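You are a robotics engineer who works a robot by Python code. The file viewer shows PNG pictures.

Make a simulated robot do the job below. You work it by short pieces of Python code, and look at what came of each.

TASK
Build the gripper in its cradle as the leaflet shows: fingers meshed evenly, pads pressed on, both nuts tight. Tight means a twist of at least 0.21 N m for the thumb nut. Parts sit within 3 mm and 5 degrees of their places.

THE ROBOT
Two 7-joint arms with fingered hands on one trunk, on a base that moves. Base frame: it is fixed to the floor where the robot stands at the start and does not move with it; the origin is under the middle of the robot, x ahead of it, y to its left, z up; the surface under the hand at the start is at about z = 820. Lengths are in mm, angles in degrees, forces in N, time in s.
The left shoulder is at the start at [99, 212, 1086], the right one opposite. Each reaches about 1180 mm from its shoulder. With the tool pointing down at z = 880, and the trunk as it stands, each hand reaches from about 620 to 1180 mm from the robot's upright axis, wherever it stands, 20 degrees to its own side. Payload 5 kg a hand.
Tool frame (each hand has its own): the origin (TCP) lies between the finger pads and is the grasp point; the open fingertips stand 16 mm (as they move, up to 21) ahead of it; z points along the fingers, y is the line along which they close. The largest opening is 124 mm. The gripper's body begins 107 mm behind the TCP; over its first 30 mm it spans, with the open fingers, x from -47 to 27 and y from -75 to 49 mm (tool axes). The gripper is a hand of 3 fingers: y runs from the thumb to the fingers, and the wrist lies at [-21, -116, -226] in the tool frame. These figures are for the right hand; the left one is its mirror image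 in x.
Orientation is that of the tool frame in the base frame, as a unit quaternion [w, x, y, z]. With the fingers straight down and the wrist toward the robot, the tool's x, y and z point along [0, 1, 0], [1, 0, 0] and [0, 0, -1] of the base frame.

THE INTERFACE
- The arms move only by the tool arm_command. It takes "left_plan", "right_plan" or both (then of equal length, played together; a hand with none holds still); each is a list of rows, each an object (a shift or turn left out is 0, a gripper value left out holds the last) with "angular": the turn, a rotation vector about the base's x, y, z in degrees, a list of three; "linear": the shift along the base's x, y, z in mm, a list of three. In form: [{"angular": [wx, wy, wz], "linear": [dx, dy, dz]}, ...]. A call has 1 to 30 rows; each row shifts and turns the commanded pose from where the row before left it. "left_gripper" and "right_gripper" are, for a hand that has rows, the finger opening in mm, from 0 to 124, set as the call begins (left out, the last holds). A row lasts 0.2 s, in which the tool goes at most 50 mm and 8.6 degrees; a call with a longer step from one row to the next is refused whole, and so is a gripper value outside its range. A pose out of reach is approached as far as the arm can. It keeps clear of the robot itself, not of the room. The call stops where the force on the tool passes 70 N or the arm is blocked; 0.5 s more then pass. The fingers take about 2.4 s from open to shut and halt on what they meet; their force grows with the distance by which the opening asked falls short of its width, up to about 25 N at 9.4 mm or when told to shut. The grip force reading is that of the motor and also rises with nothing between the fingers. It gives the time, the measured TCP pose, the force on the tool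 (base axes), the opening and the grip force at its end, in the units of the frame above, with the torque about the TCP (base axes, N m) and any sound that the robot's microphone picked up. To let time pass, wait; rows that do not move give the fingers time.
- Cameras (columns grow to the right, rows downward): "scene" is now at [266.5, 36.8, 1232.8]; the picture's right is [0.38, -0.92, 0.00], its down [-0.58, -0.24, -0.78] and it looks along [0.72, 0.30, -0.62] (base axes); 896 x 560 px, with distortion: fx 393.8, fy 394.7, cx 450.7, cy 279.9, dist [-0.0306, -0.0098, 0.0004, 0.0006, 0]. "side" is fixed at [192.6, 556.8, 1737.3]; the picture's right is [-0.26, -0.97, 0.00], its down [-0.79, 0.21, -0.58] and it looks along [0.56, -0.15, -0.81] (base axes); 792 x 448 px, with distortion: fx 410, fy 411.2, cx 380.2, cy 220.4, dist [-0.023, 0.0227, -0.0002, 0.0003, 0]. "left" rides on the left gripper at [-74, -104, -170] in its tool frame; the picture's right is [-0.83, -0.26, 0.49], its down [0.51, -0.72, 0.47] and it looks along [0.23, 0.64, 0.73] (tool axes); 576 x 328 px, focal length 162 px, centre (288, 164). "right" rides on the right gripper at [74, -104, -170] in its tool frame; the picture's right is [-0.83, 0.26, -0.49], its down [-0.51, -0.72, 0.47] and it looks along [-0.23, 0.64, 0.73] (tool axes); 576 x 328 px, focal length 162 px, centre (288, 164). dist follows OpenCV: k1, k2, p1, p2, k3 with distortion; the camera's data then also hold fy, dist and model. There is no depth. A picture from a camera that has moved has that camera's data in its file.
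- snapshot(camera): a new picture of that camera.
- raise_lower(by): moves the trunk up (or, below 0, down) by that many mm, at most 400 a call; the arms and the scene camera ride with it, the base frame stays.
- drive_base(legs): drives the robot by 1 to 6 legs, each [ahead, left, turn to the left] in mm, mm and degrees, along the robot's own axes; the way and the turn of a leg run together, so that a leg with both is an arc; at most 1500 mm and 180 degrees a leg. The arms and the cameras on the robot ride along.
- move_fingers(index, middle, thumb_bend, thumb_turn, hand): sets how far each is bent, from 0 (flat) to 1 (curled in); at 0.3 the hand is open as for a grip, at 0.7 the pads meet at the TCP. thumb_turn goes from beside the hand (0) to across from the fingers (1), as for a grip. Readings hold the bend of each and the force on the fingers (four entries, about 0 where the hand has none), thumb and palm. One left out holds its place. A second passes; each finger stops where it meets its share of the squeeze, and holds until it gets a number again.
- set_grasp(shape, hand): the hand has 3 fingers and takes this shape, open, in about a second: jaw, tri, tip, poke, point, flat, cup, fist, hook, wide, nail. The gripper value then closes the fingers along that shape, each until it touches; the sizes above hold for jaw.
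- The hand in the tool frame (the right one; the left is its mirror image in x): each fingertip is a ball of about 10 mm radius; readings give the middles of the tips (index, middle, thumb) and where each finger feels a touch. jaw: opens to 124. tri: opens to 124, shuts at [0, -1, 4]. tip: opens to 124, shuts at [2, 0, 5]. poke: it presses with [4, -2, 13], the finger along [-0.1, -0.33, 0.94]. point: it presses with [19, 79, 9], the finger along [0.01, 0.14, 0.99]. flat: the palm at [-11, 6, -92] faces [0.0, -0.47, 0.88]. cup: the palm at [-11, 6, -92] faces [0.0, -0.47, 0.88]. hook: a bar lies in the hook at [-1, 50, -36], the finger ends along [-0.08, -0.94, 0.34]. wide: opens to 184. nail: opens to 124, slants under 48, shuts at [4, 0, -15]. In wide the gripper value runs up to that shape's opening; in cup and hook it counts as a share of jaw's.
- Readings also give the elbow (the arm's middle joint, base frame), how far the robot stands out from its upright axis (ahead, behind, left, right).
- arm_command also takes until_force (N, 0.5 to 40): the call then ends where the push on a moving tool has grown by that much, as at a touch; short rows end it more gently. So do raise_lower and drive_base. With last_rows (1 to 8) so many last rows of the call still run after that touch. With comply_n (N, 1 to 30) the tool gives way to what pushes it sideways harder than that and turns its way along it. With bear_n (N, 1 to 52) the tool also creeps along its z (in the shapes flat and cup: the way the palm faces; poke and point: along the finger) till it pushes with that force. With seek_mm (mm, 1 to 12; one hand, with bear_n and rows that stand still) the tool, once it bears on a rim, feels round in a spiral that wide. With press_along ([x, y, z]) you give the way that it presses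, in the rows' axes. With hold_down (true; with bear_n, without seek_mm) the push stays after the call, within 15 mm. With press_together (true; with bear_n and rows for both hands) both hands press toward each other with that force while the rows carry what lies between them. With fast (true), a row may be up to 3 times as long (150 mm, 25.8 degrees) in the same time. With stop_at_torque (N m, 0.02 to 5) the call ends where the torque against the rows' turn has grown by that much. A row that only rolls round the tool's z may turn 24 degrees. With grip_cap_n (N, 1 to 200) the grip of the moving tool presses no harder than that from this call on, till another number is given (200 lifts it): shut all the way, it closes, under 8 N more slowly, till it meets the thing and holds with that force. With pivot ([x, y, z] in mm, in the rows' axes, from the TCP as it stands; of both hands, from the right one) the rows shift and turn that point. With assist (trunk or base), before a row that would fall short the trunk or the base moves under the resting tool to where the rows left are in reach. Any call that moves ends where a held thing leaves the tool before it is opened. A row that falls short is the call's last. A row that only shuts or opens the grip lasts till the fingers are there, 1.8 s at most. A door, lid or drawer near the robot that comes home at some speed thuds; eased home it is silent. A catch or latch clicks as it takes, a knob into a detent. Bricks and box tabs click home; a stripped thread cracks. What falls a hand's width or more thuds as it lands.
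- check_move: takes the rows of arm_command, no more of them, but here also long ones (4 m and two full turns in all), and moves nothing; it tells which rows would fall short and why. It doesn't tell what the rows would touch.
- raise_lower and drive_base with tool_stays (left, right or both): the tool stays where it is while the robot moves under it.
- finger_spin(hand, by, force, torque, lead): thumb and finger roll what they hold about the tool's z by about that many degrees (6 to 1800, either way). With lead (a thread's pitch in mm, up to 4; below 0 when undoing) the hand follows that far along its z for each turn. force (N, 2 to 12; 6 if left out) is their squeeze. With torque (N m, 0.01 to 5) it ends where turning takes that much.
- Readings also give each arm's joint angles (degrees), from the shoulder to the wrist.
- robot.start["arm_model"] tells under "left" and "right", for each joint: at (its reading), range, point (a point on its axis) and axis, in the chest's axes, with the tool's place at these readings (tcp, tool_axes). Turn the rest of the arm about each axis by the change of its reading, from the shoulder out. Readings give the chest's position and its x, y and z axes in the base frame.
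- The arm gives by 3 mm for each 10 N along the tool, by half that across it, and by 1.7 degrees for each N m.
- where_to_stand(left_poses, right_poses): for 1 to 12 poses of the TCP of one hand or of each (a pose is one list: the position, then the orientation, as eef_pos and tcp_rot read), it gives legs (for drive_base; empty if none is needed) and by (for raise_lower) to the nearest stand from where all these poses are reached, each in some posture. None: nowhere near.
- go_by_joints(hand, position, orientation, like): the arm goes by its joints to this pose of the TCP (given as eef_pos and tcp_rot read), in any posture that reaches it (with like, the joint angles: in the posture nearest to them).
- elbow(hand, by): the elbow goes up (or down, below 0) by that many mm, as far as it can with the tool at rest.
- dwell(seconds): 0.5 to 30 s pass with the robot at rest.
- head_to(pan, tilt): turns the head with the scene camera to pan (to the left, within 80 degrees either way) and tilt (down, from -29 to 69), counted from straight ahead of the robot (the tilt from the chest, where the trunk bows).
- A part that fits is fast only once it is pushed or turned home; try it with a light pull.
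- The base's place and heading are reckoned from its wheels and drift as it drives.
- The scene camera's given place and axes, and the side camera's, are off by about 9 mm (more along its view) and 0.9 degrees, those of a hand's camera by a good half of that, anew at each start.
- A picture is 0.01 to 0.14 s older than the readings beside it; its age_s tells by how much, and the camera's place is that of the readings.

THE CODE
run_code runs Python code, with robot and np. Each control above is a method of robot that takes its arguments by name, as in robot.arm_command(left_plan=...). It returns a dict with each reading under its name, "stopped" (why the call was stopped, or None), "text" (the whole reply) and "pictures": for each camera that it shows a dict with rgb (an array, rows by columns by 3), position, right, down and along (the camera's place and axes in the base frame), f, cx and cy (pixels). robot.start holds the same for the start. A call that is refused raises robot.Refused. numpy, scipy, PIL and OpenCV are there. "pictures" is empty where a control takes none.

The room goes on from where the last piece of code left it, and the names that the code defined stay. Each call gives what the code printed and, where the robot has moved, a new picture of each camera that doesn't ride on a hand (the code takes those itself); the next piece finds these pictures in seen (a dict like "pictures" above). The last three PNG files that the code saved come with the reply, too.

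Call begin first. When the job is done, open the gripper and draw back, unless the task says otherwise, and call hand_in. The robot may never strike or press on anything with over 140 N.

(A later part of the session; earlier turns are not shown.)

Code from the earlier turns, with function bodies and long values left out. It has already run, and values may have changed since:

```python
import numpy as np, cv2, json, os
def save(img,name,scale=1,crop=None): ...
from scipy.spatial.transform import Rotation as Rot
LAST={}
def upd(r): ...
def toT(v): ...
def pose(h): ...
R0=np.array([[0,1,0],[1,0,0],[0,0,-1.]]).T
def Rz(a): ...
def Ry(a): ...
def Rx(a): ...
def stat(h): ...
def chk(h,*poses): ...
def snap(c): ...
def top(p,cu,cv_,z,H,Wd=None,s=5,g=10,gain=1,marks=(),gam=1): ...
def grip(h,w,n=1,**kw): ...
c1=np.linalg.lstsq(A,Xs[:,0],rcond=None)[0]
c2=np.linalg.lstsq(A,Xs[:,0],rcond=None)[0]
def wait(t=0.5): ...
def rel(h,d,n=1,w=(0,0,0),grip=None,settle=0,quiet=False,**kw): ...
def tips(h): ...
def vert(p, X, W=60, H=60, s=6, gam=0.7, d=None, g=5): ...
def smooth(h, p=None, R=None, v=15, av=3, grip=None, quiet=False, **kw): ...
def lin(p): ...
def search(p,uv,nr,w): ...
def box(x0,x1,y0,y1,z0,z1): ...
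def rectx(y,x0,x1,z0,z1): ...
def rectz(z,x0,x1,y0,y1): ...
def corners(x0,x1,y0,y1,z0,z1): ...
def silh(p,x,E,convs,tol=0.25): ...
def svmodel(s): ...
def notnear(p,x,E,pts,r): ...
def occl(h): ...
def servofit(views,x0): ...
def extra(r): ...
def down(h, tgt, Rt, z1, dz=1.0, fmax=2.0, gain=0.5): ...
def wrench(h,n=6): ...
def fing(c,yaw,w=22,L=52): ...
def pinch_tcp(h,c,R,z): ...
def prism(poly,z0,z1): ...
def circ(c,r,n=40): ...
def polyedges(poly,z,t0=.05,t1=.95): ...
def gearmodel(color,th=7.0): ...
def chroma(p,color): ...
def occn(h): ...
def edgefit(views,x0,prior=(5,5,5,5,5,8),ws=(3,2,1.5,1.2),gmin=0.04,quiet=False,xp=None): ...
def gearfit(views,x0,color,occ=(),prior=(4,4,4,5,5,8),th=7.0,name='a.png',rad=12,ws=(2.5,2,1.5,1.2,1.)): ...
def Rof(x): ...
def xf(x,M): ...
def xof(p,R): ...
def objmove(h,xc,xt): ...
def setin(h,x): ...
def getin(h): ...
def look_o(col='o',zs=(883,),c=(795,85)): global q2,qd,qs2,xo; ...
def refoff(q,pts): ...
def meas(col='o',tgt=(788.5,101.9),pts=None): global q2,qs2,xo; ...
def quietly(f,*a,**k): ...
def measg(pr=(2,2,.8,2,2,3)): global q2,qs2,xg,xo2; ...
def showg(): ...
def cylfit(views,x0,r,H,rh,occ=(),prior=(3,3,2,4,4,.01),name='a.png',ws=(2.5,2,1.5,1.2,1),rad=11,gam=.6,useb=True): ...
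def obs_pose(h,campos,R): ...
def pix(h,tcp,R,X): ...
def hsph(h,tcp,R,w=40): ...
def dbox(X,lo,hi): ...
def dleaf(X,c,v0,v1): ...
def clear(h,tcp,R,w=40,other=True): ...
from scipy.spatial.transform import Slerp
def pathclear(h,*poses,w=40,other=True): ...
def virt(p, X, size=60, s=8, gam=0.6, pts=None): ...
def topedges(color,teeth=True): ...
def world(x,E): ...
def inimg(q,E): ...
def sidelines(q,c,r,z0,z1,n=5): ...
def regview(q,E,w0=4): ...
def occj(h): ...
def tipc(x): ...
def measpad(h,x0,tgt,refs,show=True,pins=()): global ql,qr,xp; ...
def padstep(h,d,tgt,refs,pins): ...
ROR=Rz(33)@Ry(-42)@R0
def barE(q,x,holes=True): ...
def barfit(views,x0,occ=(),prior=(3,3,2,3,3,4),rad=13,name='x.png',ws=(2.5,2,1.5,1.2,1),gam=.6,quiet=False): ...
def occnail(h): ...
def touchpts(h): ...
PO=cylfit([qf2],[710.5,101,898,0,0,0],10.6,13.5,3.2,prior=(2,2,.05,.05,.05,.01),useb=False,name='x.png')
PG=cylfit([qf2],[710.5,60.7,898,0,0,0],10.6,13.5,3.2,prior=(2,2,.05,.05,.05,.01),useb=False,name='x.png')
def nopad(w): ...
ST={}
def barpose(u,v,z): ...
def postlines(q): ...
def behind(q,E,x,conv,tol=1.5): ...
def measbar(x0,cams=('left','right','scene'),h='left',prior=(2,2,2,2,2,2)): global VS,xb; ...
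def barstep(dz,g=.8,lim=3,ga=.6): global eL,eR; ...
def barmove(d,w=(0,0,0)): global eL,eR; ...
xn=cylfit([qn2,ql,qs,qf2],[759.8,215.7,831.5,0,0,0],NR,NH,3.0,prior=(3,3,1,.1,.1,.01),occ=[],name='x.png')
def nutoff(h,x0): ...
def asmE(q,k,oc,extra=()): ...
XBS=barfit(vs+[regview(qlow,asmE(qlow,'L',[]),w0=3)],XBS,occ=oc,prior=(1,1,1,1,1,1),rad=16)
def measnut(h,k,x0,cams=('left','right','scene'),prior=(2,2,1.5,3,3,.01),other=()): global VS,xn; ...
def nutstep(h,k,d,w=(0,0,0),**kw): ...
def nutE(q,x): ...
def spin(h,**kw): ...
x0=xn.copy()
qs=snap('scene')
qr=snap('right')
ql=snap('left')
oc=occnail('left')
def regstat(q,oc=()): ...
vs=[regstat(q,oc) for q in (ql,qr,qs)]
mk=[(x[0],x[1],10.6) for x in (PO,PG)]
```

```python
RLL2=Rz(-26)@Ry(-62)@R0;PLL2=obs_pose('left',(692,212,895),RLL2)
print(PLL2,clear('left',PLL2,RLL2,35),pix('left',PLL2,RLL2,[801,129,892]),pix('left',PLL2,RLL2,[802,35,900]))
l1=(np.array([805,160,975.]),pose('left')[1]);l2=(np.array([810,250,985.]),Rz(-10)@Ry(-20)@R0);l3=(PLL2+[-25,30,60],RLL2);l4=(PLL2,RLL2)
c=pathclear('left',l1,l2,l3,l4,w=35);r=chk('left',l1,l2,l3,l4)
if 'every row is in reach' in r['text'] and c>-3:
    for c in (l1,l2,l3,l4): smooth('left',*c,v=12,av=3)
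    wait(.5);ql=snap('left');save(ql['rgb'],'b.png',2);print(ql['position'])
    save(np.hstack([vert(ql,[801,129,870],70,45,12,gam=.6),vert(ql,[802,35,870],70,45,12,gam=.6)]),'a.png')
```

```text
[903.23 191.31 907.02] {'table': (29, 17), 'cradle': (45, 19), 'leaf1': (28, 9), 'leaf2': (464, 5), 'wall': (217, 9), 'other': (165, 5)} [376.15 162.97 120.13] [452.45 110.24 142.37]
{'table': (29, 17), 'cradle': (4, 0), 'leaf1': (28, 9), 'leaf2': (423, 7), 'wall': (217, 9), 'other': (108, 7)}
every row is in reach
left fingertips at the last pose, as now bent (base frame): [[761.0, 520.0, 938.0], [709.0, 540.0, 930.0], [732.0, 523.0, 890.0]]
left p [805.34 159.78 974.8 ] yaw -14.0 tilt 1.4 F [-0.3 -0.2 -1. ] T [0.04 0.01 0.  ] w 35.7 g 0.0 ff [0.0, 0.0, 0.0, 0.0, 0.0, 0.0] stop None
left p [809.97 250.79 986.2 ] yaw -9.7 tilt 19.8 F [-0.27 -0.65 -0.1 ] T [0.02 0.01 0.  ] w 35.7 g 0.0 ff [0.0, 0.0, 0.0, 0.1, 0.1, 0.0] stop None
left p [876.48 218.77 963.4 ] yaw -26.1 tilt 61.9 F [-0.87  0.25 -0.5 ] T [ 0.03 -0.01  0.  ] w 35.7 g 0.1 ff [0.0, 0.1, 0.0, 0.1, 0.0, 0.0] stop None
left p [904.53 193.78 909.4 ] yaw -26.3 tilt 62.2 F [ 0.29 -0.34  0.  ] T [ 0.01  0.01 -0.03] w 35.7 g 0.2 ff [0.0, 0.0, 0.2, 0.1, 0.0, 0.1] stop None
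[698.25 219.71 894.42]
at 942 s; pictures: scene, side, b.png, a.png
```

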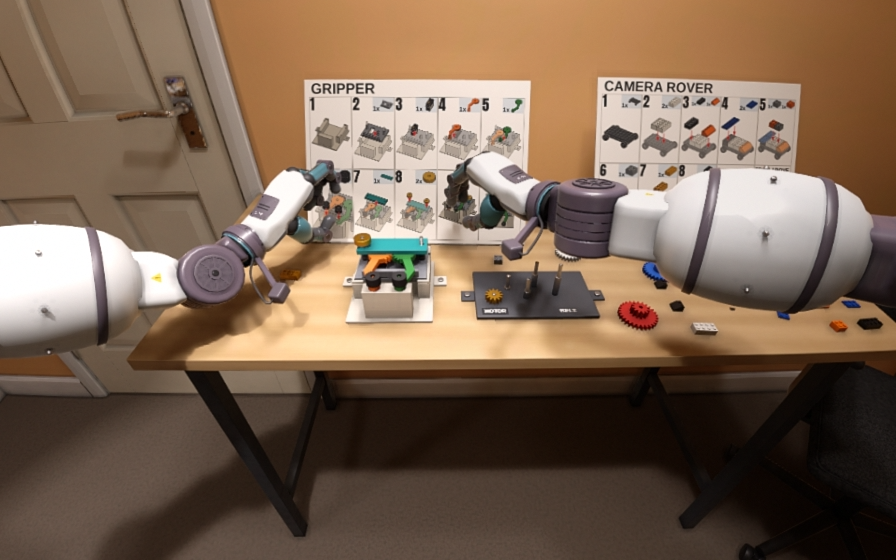

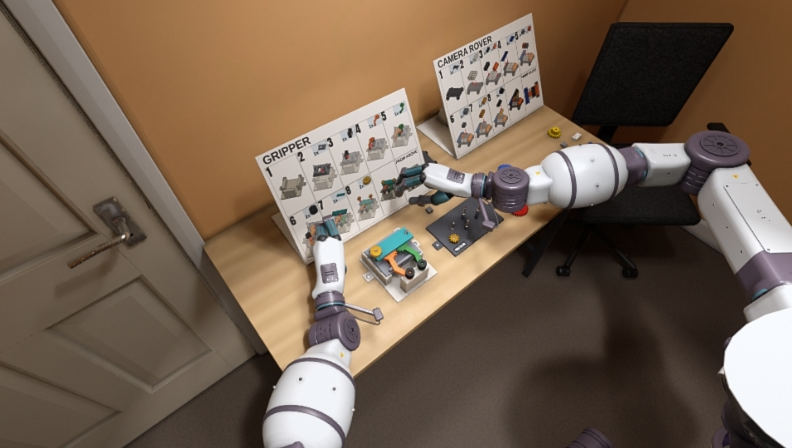

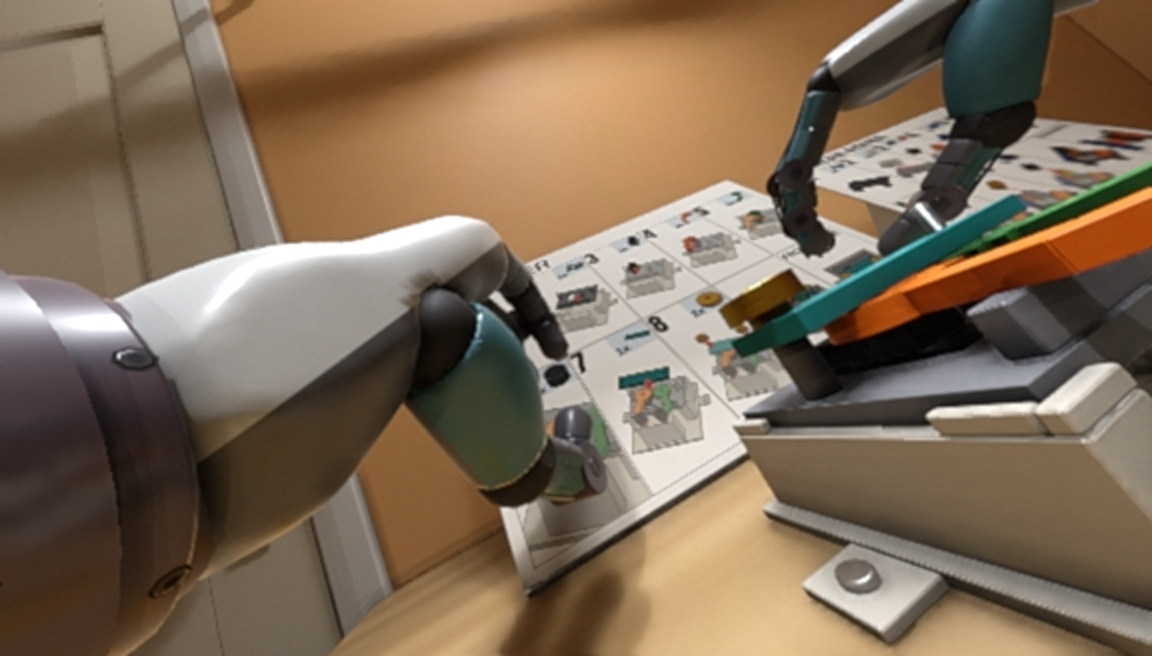

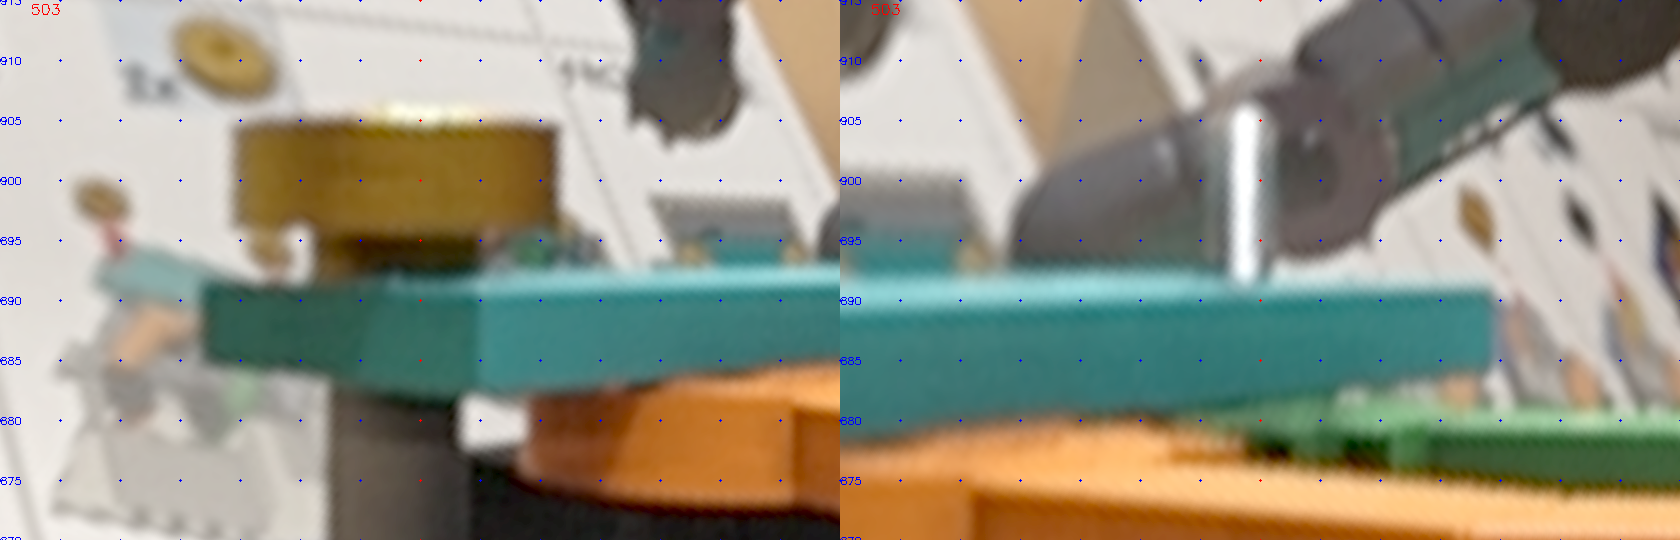

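```python
r1=(pose('right')[0]+[-30,-20,90],ROR);r2=(np.array([860,-230,1010.]),Rz(15)@Ry(-30)@R0)
print(pathclear('right',r1,r2,w=25));chk('right',r1,r2)
smooth('right',*r1,v=12);smooth('right',*r2,v=18,av=3);wait(.5)
qr=snap('right');qs=snap('scene');qd=snap('side')
save(qr['rgb'],'b.png',2)
save(np.hstack([top(qs,1150,-150,0,300,500,s=1.5,g=50,gam=.5),top(qr,1060,-230,820,300,300,s=1.5,g=20,gam=.7),top(qd,1060,-230,820,300,300,s=1.5,g=20,gam=.7)]),'a.png')
```

```text
{'table': (63, 0), 'cradle': (43, 5), 'leaf1': (40, 9), 'leaf2': (146, 9), 'wall': (239, 9), 'other': (168, 5)}
40
every row is in reach
right fingertips at the last pose, as now bent (base frame): [[893.0, 141.0, 1016.0], [907.0, 121.0, 1016.0], [869.0, 107.0, 996.0]]
right p [ 849.89  -55.36 1003.8 ] yaw 33.1 tilt 42.1 F [-1.17  0.05 -0.7 ] T [-0.   -0.01 -0.02] w 25.0 g 0.0 ff [0.0, 0.0, 0.1, 0.0, 0.0, 0.0] stop None
right p [ 858.59 -229.36 1010.9 ] yaw 14.6 tilt 29.9 F [-0.77 -0.55 -0.1 ] T [-0.02 -0.01 -0.02] w 25.0 g 0.1 ff [0.0, 0.1, 0.1, 0.0, 0.0, 0.0] stop None
at 949 s; pictures: scene, side, b.png, a.png
```

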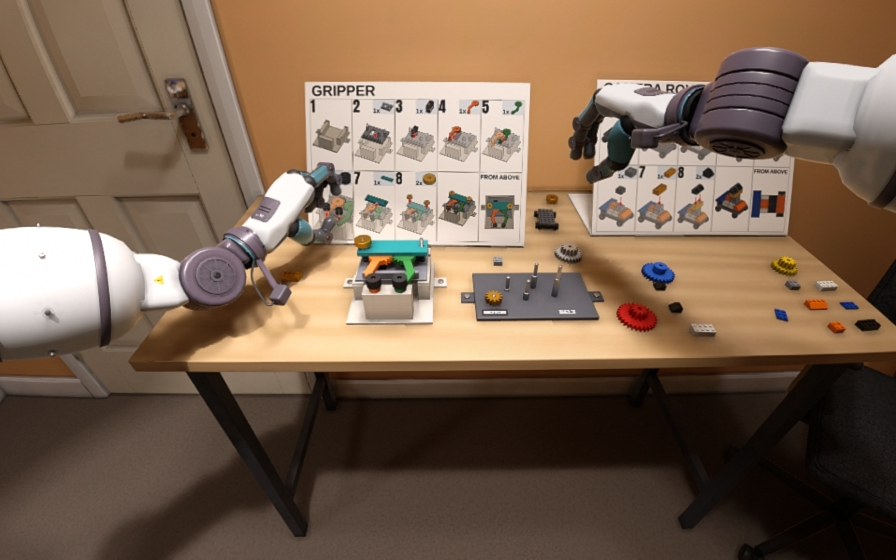

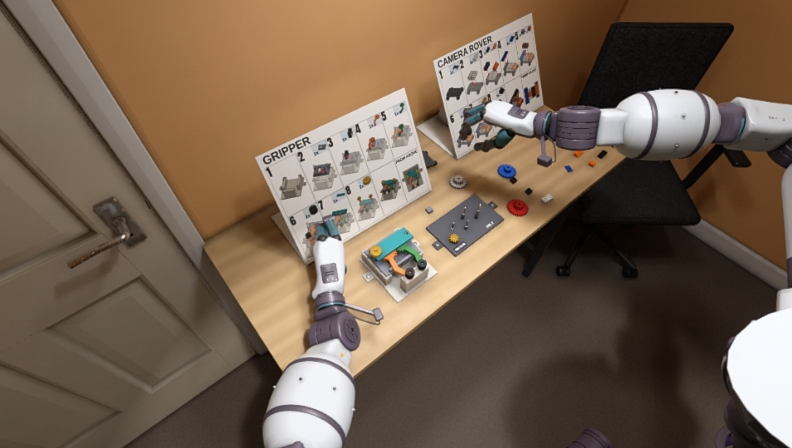

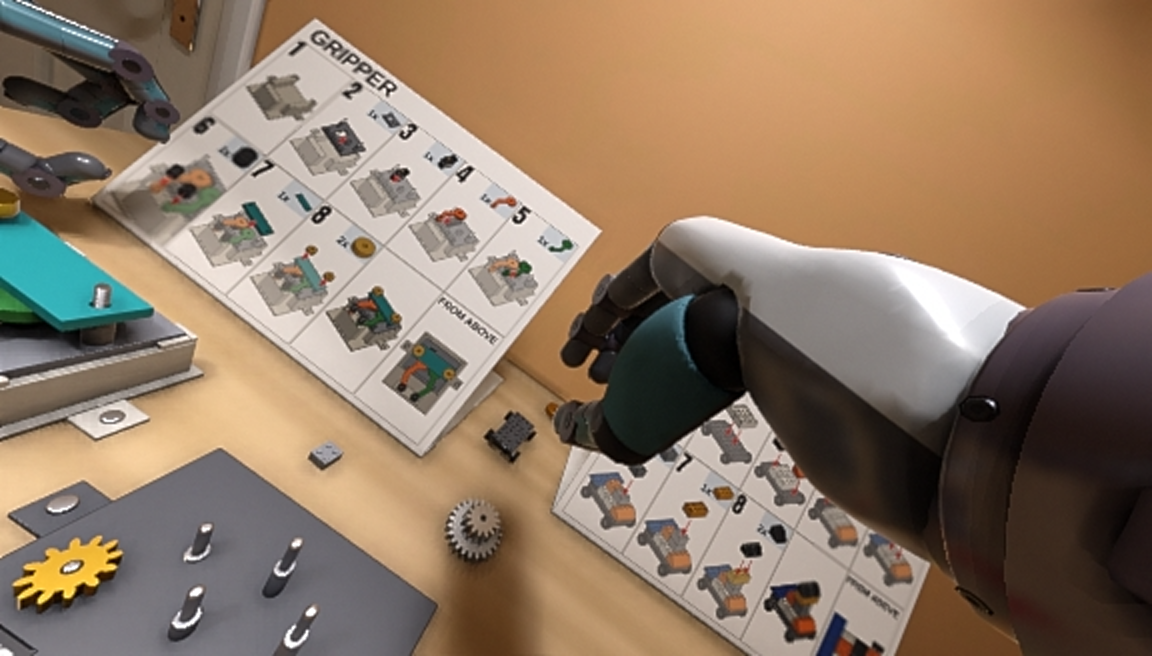

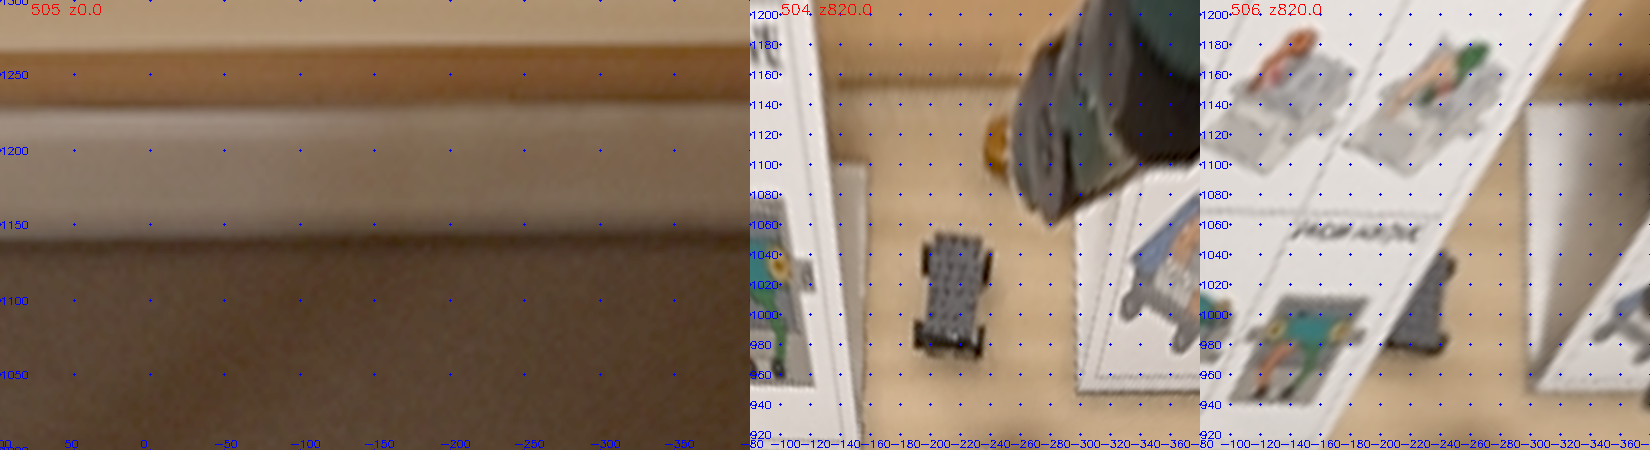

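```python
print(c1 if 'c1' in globals() else None,c2)
def hs_tip(tcp,R,w=38):
    a=w/2+10
    S=[((0,-a,3),11),((0,-a-12,-18),14),((0,-a-20,-45),18),((0,-55,-75),24),((0,-45,-100),28)]
    S+=[((2,a,5),11),((6,a+14,-15),14),((8,a+24,-45),15),((10,45,-80),16),((-14,45,-80),16),((-14,45,-45),15),((-14,20,-35),15),((-13,-3,-57),12)]
    S+=[((-8,20,-105),35),((-10,-15,-125),42),((-14,-50,-155),45),((-18,-85,-190),52),((-21,-116,-226),62),((74,-104,-170),14),((80,-114,-183),22),((45,-95,-180),14)]
    return np.array([tcp+R@np.array(c,float) for c,r in S]),np.array([r for c,r in S],float)
def clr2(tcp,R,w=38):
    X,r=hs_tip(np.array(tcp,float),R,w);o={}
    t=X[:,2]-820-r;t[[0,5]]=99;o['table']=t
    o['leaf1']=dleaf(X,c1,-160,265)-r;o['leaf2']=dleaf(X,c2,-720,-296)-r;o['wall']=1157-X[:,0]-r
    o['base2']=dbox(X,(945,-720,820),(1145,-296,825))-r;o['base1']=dbox(X,(900,-160,820),(1105,265,825))-r
    o['chassis']=dbox(X,(968,-243,820),(1052,-188,842))-r
    o['wgear']=dbox(X,(850,-270,820),(920,-205,850))-r;o['bgear']=dbox(X,(790,-410,820),(860,-345,850))-r;o['posts']=dbox(X,(700,-240,820),(815,-45,890))-r
    return {k:(round(float(v.min())),int(v.argmin())) for k,v in o.items()}
res=[]
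for th in range(30,81,5):
    for ph in range(-20,-61,-5):
        R=Rz(th)@Rx(ph)@R0;p=np.array([1105,-251,831.5])-R@[1,0,4.5]
        o=clr2(p,R);res.append((min(v[0] for v in o.values()),th,ph,o))
res.sort(key=lambda t:-t[0])
for t in res[:8]: print(t)
```

```text
[904.26   0.03   0.58] [942.32  -0.     0.57]
(12, 45, -30, {'table': (12, 6), 'leaf1': (38, 15), 'leaf2': (13, 15), 'wall': (13, 10), 'base2': (15, 0), 'base1': (43, 7), 'chassis': (21, 1), 'wgear': (82, 18), 'bgear': (151, 19), 'posts': (93, 19)})
(11, 40, -35, {'table': (11, 6), 'leaf1': (21, 15), 'leaf2': (29, 15), 'wall': (13, 10), 'base2': (17, 0), 'base1': (41, 7), 'chassis': (16, 1), 'wgear': (69, 19), 'bgear': (161, 19), 'posts': (83, 19)})
(11, 45, -35, {'table': (11, 6), 'leaf1': (28, 15), 'leaf2': (22, 15), 'wall': (17, 10), 'base2': (15, 0), 'base1': (39, 7), 'chassis': (19, 1), 'wgear': (68, 19), 'bgear': (146, 19), 'posts': (79, 19)})
(11, 50, -35, {'table': (11, 6), 'leaf1': (36, 15), 'leaf2': (14, 15), 'wall': (20, 10), 'base2': (13, 0), 'base1': (37, 7), 'chassis': (23, 1), 'wgear': (68, 19), 'bgear': (131, 19), 'posts': (76, 19)})
(10, 40, -30, {'table': (12, 6), 'leaf1': (31, 15), 'leaf2': (19, 15), 'wall': (10, 10), 'base2': (17, 0), 'base1': (45, 7), 'chassis': (18, 1), 'wgear': (82, 19), 'bgear': (164, 19), 'posts': (96, 19)})
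(9, 35, -35, {'table': (11, 6), 'leaf1': (12, 16), 'leaf2': (37, 15), 'wall': (9, 10), 'base2': (19, 0), 'base1': (44, 7), 'chassis': (12, 1), 'wgear': (73, 19), 'bgear': (173, 17), 'posts': (88, 19)})
(9, 40, -40, {'table': (9, 6), 'leaf1': (11, 15), 'leaf2': (35, 3), 'wall': (16, 6), 'base2': (17, 0), 'base1': (37, 7), 'chassis': (14, 1), 'wgear': (55, 19), 'bgear': (159, 19), 'posts': (71, 19)})
(9, 45, -40, {'table': (9, 6), 'leaf1': (19, 15), 'leaf2': (30, 3), 'wall': (19, 6), 'base2': (15, 0), 'base1': (35, 7), 'chassis': (17, 2), 'wgear': (52, 19), 'bgear': (142, 19), 'posts': (66, 19)})
at 949 s; pictures: none, as the robot has not moved
```

```python
RN2=Rz(45)@Rx(-35)@R0
def path2(*poses,w=38):
    p0,Ra=pose('right');best={}
    for p,R in poses:
        sl=Slerp([0,1],Rot.from_matrix([Ra,R]))
        for t in np.linspace(0,1,20):
            for k,v in clr2(p0+(np.array(p)-p0)*t,sl(t).as_matrix(),w).items():
                if k not in best or v[0]<best[k][0]: best[k]=v
        p0,Ra=np.array(p,float),R
    print(best);return min(v[0] for v in best.values())
g0=np.array([1105,-251,831.5])-RN2@[1,0,4.5];print(g0)
k1=(np.array([860,-235,960.]),RN2);k2=(np.array([960,-248,915.]),RN2);k3=(np.array([1085,-249,875.]),RN2);k4=(g0,RN2)
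for k in (k1,k2,k3,k4): print(clr2(*k))
path2(k1,k2,k3,k4);chk('right',k1,k2,k3,k4)
```

```text
[1103.75 -249.75  835.76]
{'table': (99, 0), 'leaf1': (83, 6), 'leaf2': (134, 5), 'wall': (260, 10), 'base2': (154, 5), 'base1': (131, 5), 'chassis': (131, 5), 'wgear': (94, 5), 'bgear': (128, 0), 'posts': (63, 0)}
{'table': (90, 6), 'leaf1': (13, 7), 'leaf2': (44, 0), 'wall': (160, 10), 'base2': (81, 0), 'base1': (96, 6), 'chassis': (57, 5), 'wgear': (55, 0), 'bgear': (113, 1), 'posts': (92, 3)}
{'table': (50, 6), 'leaf1': (19, 14), 'leaf2': (15, 3), 'wall': (35, 10), 'base2': (43, 0), 'base1': (63, 6), 'chassis': (32, 0), 'wgear': (105, 3), 'bgear': (167, 19), 'posts': (91, 19)}
{'table': (11, 6), 'leaf1': (28, 15), 'leaf2': (22, 15), 'wall': (17, 10), 'base2': (15, 0), 'base1': (39, 7), 'chassis': (19, 1), 'wgear': (68, 19), 'bgear': (146, 19), 'posts': (79, 19)}
{'table': (11, 6), 'leaf1': (1, 13), 'leaf2': (12, 1), 'wall': (17, 10), 'base2': (15, 0), 'base1': (39, 7), 'chassis': (19, 1), 'wgear': (55, 0), 'bgear': (110, 0), 'posts': (63, 0)}
every row is in reach
right fingertips at the last pose, as now bent (base frame): [[1117.0, 217.0, 824.0], [1135.0, 210.0, 838.0], [1108.0, 173.0, 833.0]]
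at 949 s; pictures: scene, side
```

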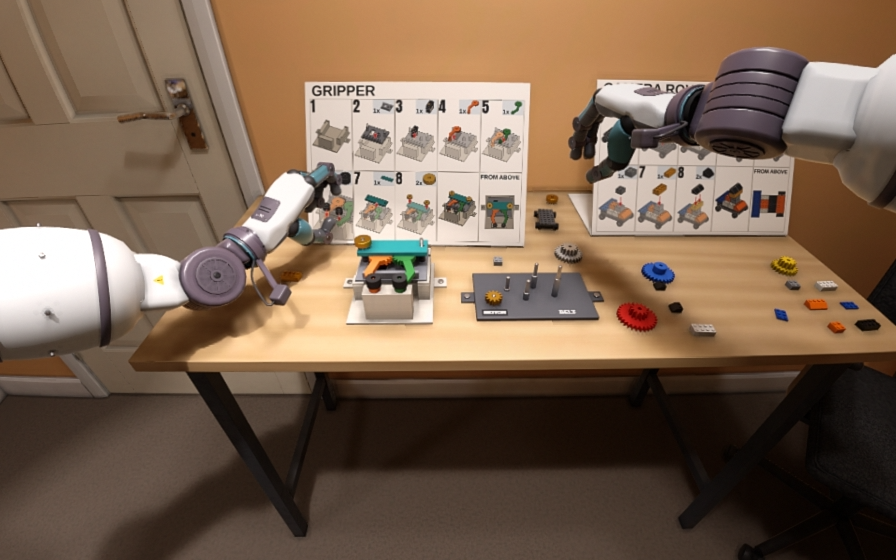

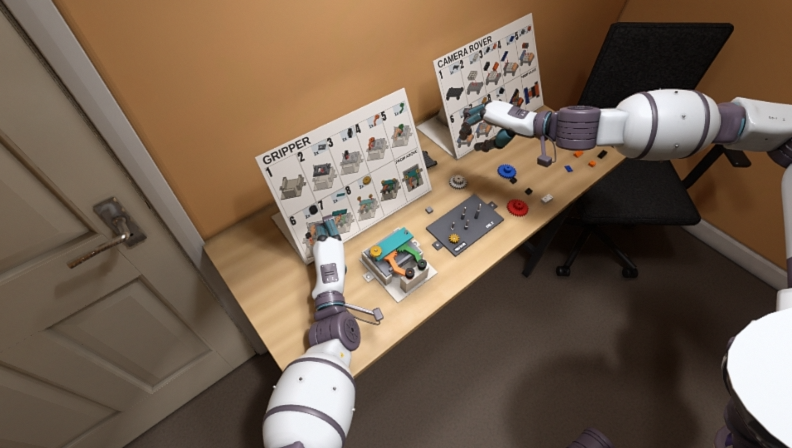

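```python
from scipy.optimize import minimize
def clrv(tcp,R,w):
    X,r=hs_tip(np.array(tcp,float),R,w)
    return np.concatenate([dleaf(X,c1,-160,265)-r,dleaf(X,c2,-720,-296)-r,1157-X[:,0]-r+8,dbox(X,(945,-720,820),(1145,-296,825))-r+10,dbox(X,(968,-243,820),(1052,-188,842))-r+5,dbox(X,(850,-270,820),(920,-205,850))-r,dbox(X,(700,-240,820),(815,-45,890))-r])
US=[880,950,1010,1060,1100.]
def WP(y):
    y=y.reshape(-1,4);W=[(u,*a) for u,a in zip(US[:-1],y)]+[(1102.,g0[1],858.,45.,-35.)];return np.array(W)
def pR(w): return np.array(w[:3]),Rz(w[3])@Rx(w[4])@R0
def cost(y,ret=False):
    W=WP(y);c=[]
    for a,b in zip(W[:-1],W[1:]):
        for t in np.linspace(0,1,7):
            c.append(clrv(*pR(a+(b-a)*t),36))
    c=np.concatenate(c)
    if ret: return c.min()
    d=np.diff(W[:,1:],axis=0)
    return 4*np.log(np.exp(-c/4).sum())+0.002*(d**2).sum()+0.001*((W[:,2]-885)**2).sum()
y0=np.array([[-245,920,30,-25],[-245,900,30,-25],[-248,885,35,-30],[-250,875,40,-33]],float).ravel()
s=minimize(cost,y0,method='BFGS',options=dict(maxiter=40));print(cost(y0,True),cost(s.x,True));WPS=WP(s.x);print(WPS)
ks=[pR(w) for w in WPS];kk0=(ks[0][0]+[-30,0,50],ks[0][1])
path2(kk0,*ks,w=36);chk('right',kk0,*ks,k4)
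```

```text
4.2999391893537435 20.003637119033
[[ 880.   -251.43  895.54   24.04   -8.35]
 [ 950.   -247.31  893.77   21.1    -8.14]
 [1010.   -241.35  888.34   19.62  -10.1 ]
 [1060.   -240.78  879.33   24.2   -15.83]
 [1102.   -249.75  858.     45.    -35.  ]]
{'table': (33, 6), 'leaf1': (25, 15), 'leaf2': (20, 3), 'wall': (18, 10), 'base2': (29, 0), 'base1': (54, 6), 'chassis': (20, 0), 'wgear': (29, 5), 'bgear': (81, 0), 'posts': (30, 1)}
every row is in reach
right fingertips at the last pose, as now bent (base frame): [[1117.0, 217.0, 824.0], [1135.0, 210.0, 838.0], [1108.0, 173.0, 833.0]]
at 949 s; pictures: scene, side
```

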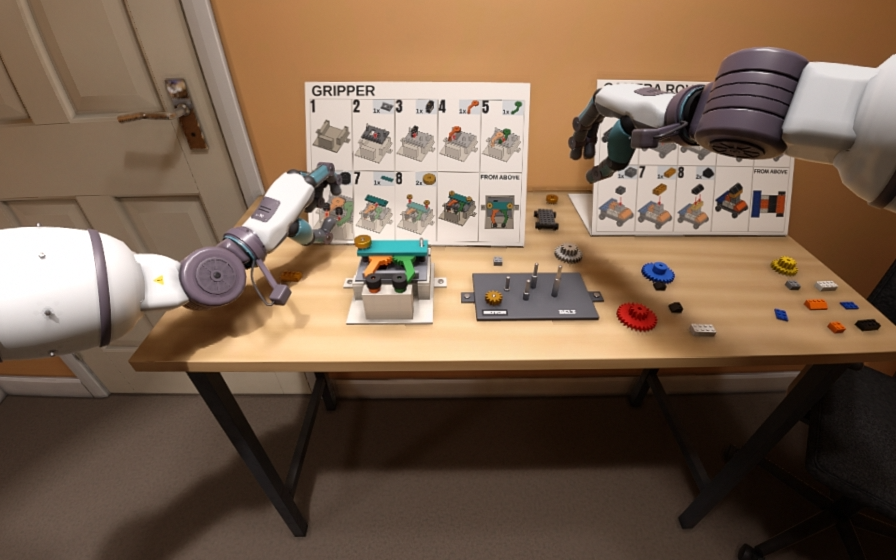

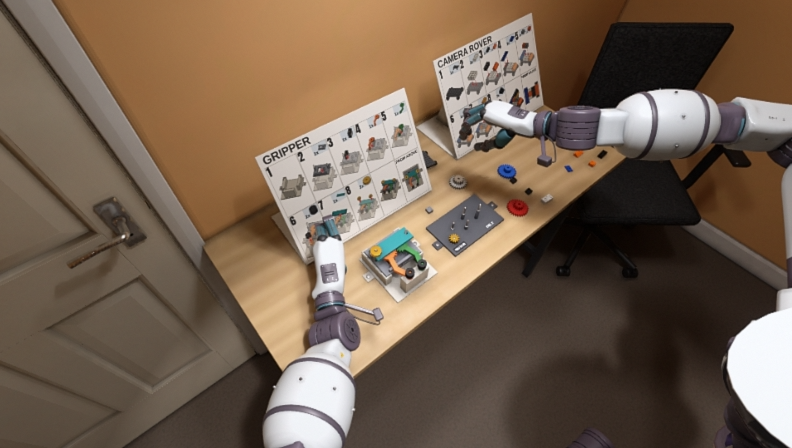

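```python
smooth('left',PLL2+[-45,30,60],RLL2,v=12)
upd(robot.set_grasp(shape='tip',hand='right'));grip('right',36,8,grip_cap_n=200);print(LAST['right_fingertips'])
smooth('right',*kk0,v=15,av=3);smooth('right',*ks[0],v=10)
for k in ks[1:3]:
    r=smooth('right',*k,v=5,av=2,until_force=4)
    if r['stopped']: break
wait(.5);qr=snap('right');qs=snap('scene');qd=snap('side')
save(qr['rgb'],'b.png',2)
save(np.hstack([top(q,1080,-230,z,200,200,s=3.5,g=20,gam=.7) for q,z in ((qr,820),(qr,833.5))]),'a.png');print(toT(LAST['right_elbow']))
```

```text
left p [857.46 221.49 968.  ] yaw -26.1 tilt 62.3 F [ 1.19  0.26 -0.4 ] T [-0.   -0.01  0.02] w 35.8 g 0.0 ff [0.0, 0.1, 0.1, 0.1, 0.0, 0.0] stop None
[[0.9, 26.9, 5.3], [-13.2, -3.3, -57.1], [0.0, -28.9, 3.0]]
right p [ 849.76 -250.82  945.2 ] yaw 24.0 tilt 8.3 F [ 0.62 -0.58 -0.7 ] T [ 0.01 -0.   -0.02] w 34.2 g 0.1 ff [0.0, 0.1, 0.0, 0.0, 0.1, 0.0] stop None
right p [ 881.19 -251.56  895.7 ] yaw 24.0 tilt 8.4 F [-0.25 -0.33 -0.7 ] T [0.03 0.02 0.02] w 34.2 g 0.0 ff [0.0, 0.0, 0.0, 0.1, 0.1, 0.0] stop None
right p [ 949.92 -246.48  894.1 ] yaw 21.2 tilt 8.1 F [ 0.16  0.91 -0.7 ] T [-0.01  0.02  0.03] w 34.2 g 0.0 ff [0.1, 0.0, 0.0, 0.0, 0.0, 0.1] stop None
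right p [1008.7  -243.97  888.7 ] yaw 19.8 tilt 10.2 F [-0.42 -0.48  0.2 ] T [-0.02 -0.    0.03] w 34.2 g 0.0 ff [0.0, 0.1, 0.0, 0.0, 0.0, 0.1] stop None
[ 500.56 -460.53 1172.6 ]
at 971 s; pictures: scene, side, b.png, a.png
```

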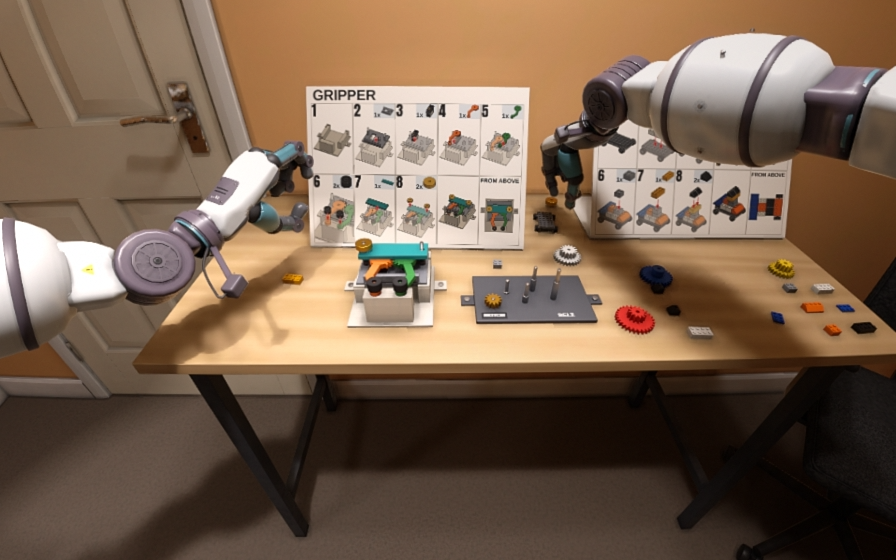

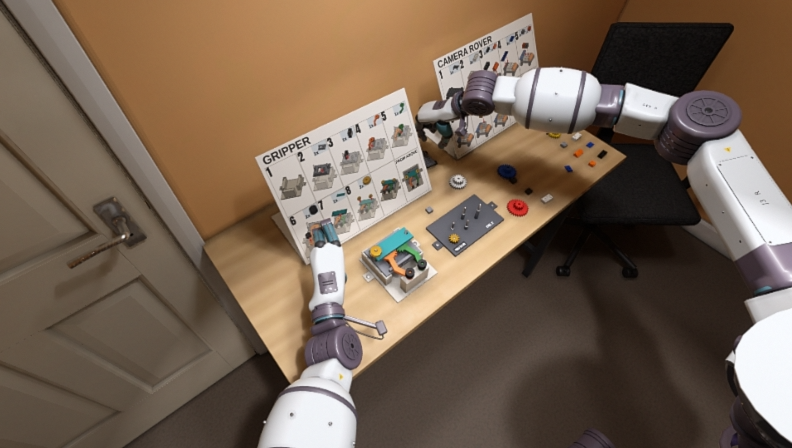

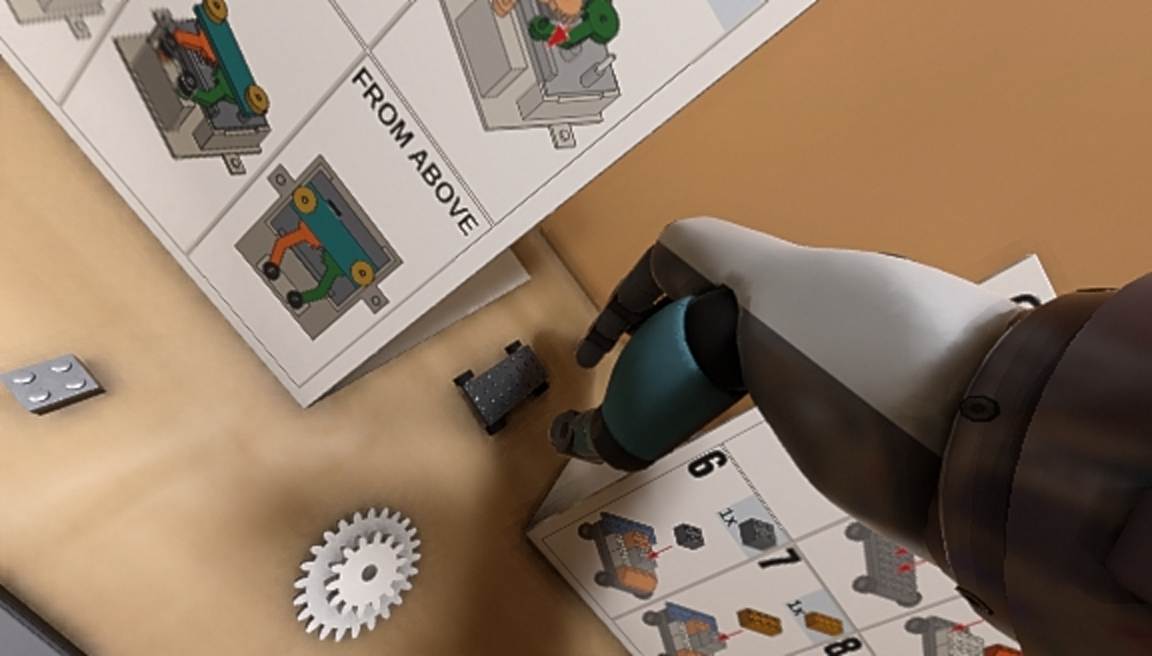

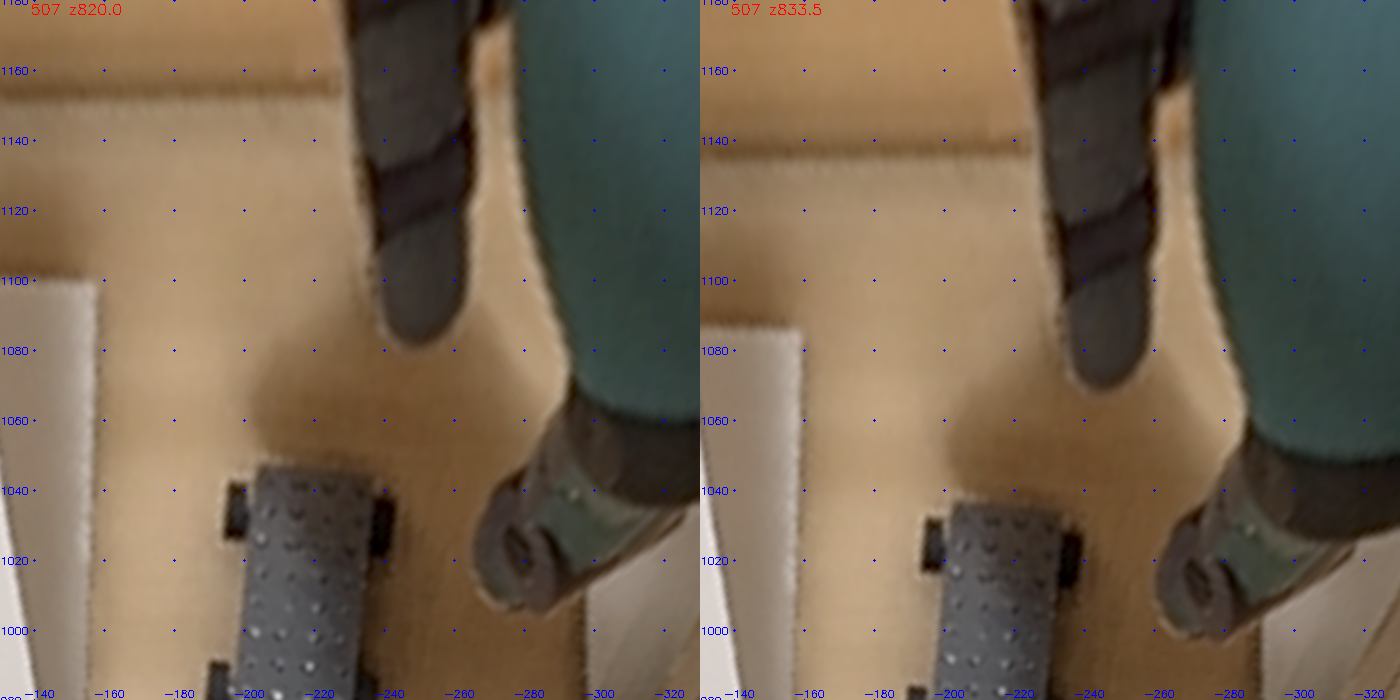

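```python
qleaf=qr
r=smooth('right',*ks[3],v=4,av=1.5,until_force=4)
wait(.5);qr=snap('right');qs=snap('scene')
save(qr['rgb'],'b.png',2)
save(np.hstack([top(q,1105,-250,833.5,90,90,s=7,gam=.6) for q in (qr,qs)]),'a.png');print(toT(LAST['right_elbow']))
```

```text
right p [1060.16 -240.05  878.4 ] yaw 24.0 tilt 15.8 F [-0.02  0.98 -0.5 ] T [-0.01 -0.03 -0.02] w 34.2 g 0.1 ff [0.0, 0.0, 0.0, 0.0, 0.0, 0.0] stop None
[ 527.25 -410.98 1153.7 ]
at 976 s; pictures: scene, side, b.png, a.png
```

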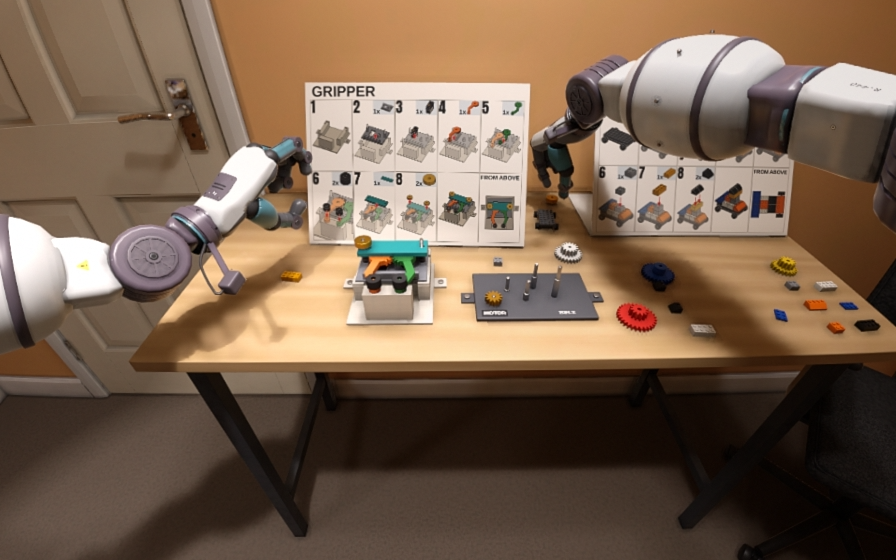

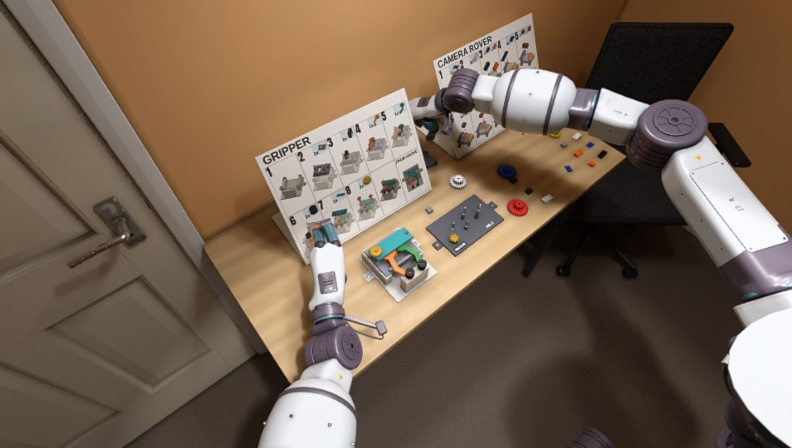

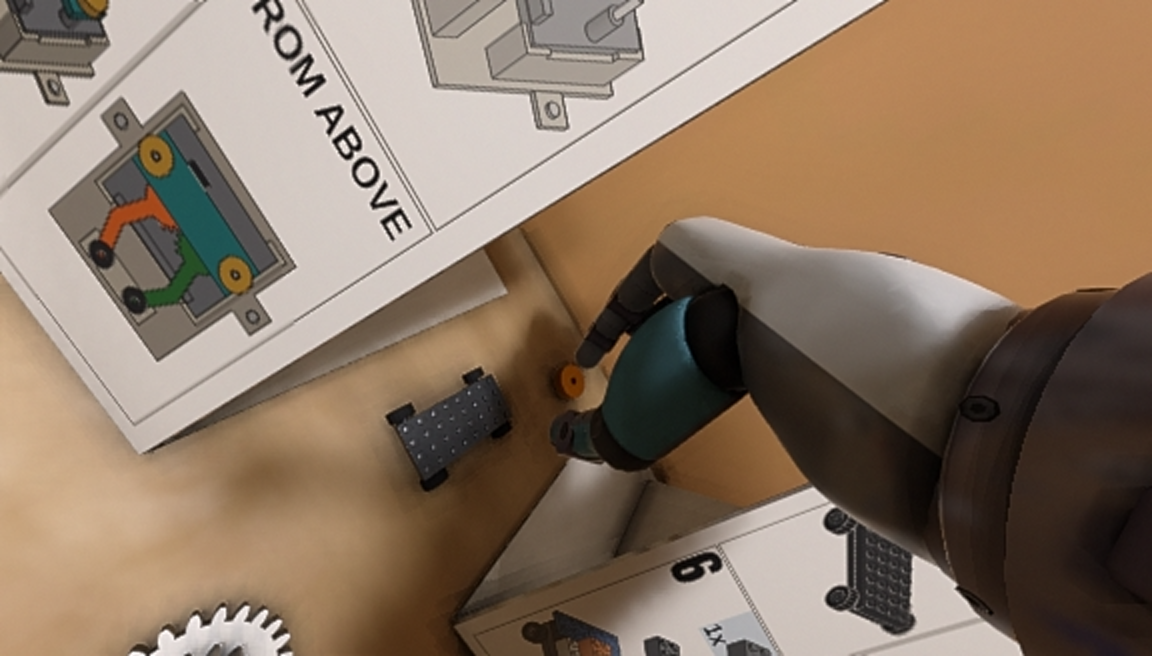

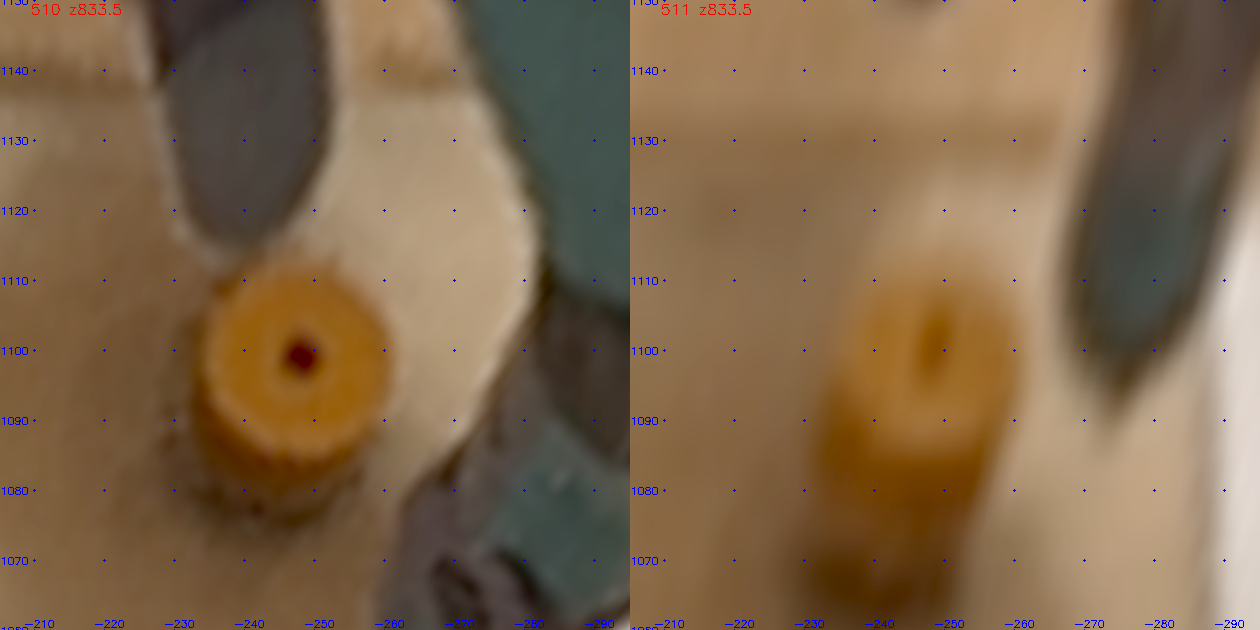

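```python
qleaf=qr
RN2=Rz(45)@Rx(-35)@Ry(-2)@R0
XN2=np.array([1098.3,-247.8,833.5,0,0,0]);MID=np.array([0.6,-0.8,4.3])
def tcpfor(c,R): return np.array(c,float)-R@MID
k5=(tcpfor([1098.3,-247.8,854],RN2),RN2);k6=(tcpfor([1098.3,-247.8,831],RN2),RN2)
print(path2(k5,k6,w=40));print(clr2(*k6,40));chk('right',k5,k6)
r=smooth('right',*k5,v=4,av=1.5,until_force=4)
grip('right',41,4);print(tips('right'))
wait(.5);qr=snap('right');qs=snap('scene')
save(qr['rgb'],'b.png',2)
t=tips('right');mk=[(XN2[0],XN2[1],13.3),(t[0][0],t[0][1],10),(t[2][0],t[2][1],10)]
save(np.hstack([top(q,1100,-248,833.5,90,90,s=7,gam=.6,marks=mk) for q in (qr,qs)]),'a.png');print(toT(LAST['right_elbow']))
```

```text
{'table': (11, 6), 'leaf1': (24, 14), 'leaf2': (19, 3), 'wall': (25, 10), 'base2': (17, 0), 'base1': (36, 7), 'chassis': (14, 1), 'wgear': (64, 19), 'bgear': (140, 19), 'posts': (69, 19)}
11
{'table': (11, 6), 'leaf1': (27, 15), 'leaf2': (23, 15), 'wall': (25, 10), 'base2': (17, 0), 'base1': (36, 7), 'chassis': (14, 1), 'wgear': (64, 19), 'bgear': (140, 19), 'posts': (69, 19)}
every row is in reach
right fingertips at the last pose, as now bent (base frame): [[1119.0, 220.0, 832.0], [1085.0, 198.0, 890.0], [1099.0, 168.0, 832.0]]
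right p [1096.12 -246.57  857.9 ] yaw 45.6 tilt 35.2 F [-0.48 -1.42  0.1 ] T [-0.01 -0.04  0.02] w 34.2 g 0.1 ff [0.1, 0.0, 0.0, 0.1, 0.1, 0.1] stop None
[[1119.62 -225.99  853.54]
 [1076.9  -234.65  912.07]
 [1076.6  -270.42  853.91]]
[ 528.   -418.55 1133.9 ]
at 983 s; pictures: scene, side, b.png, a.png
```

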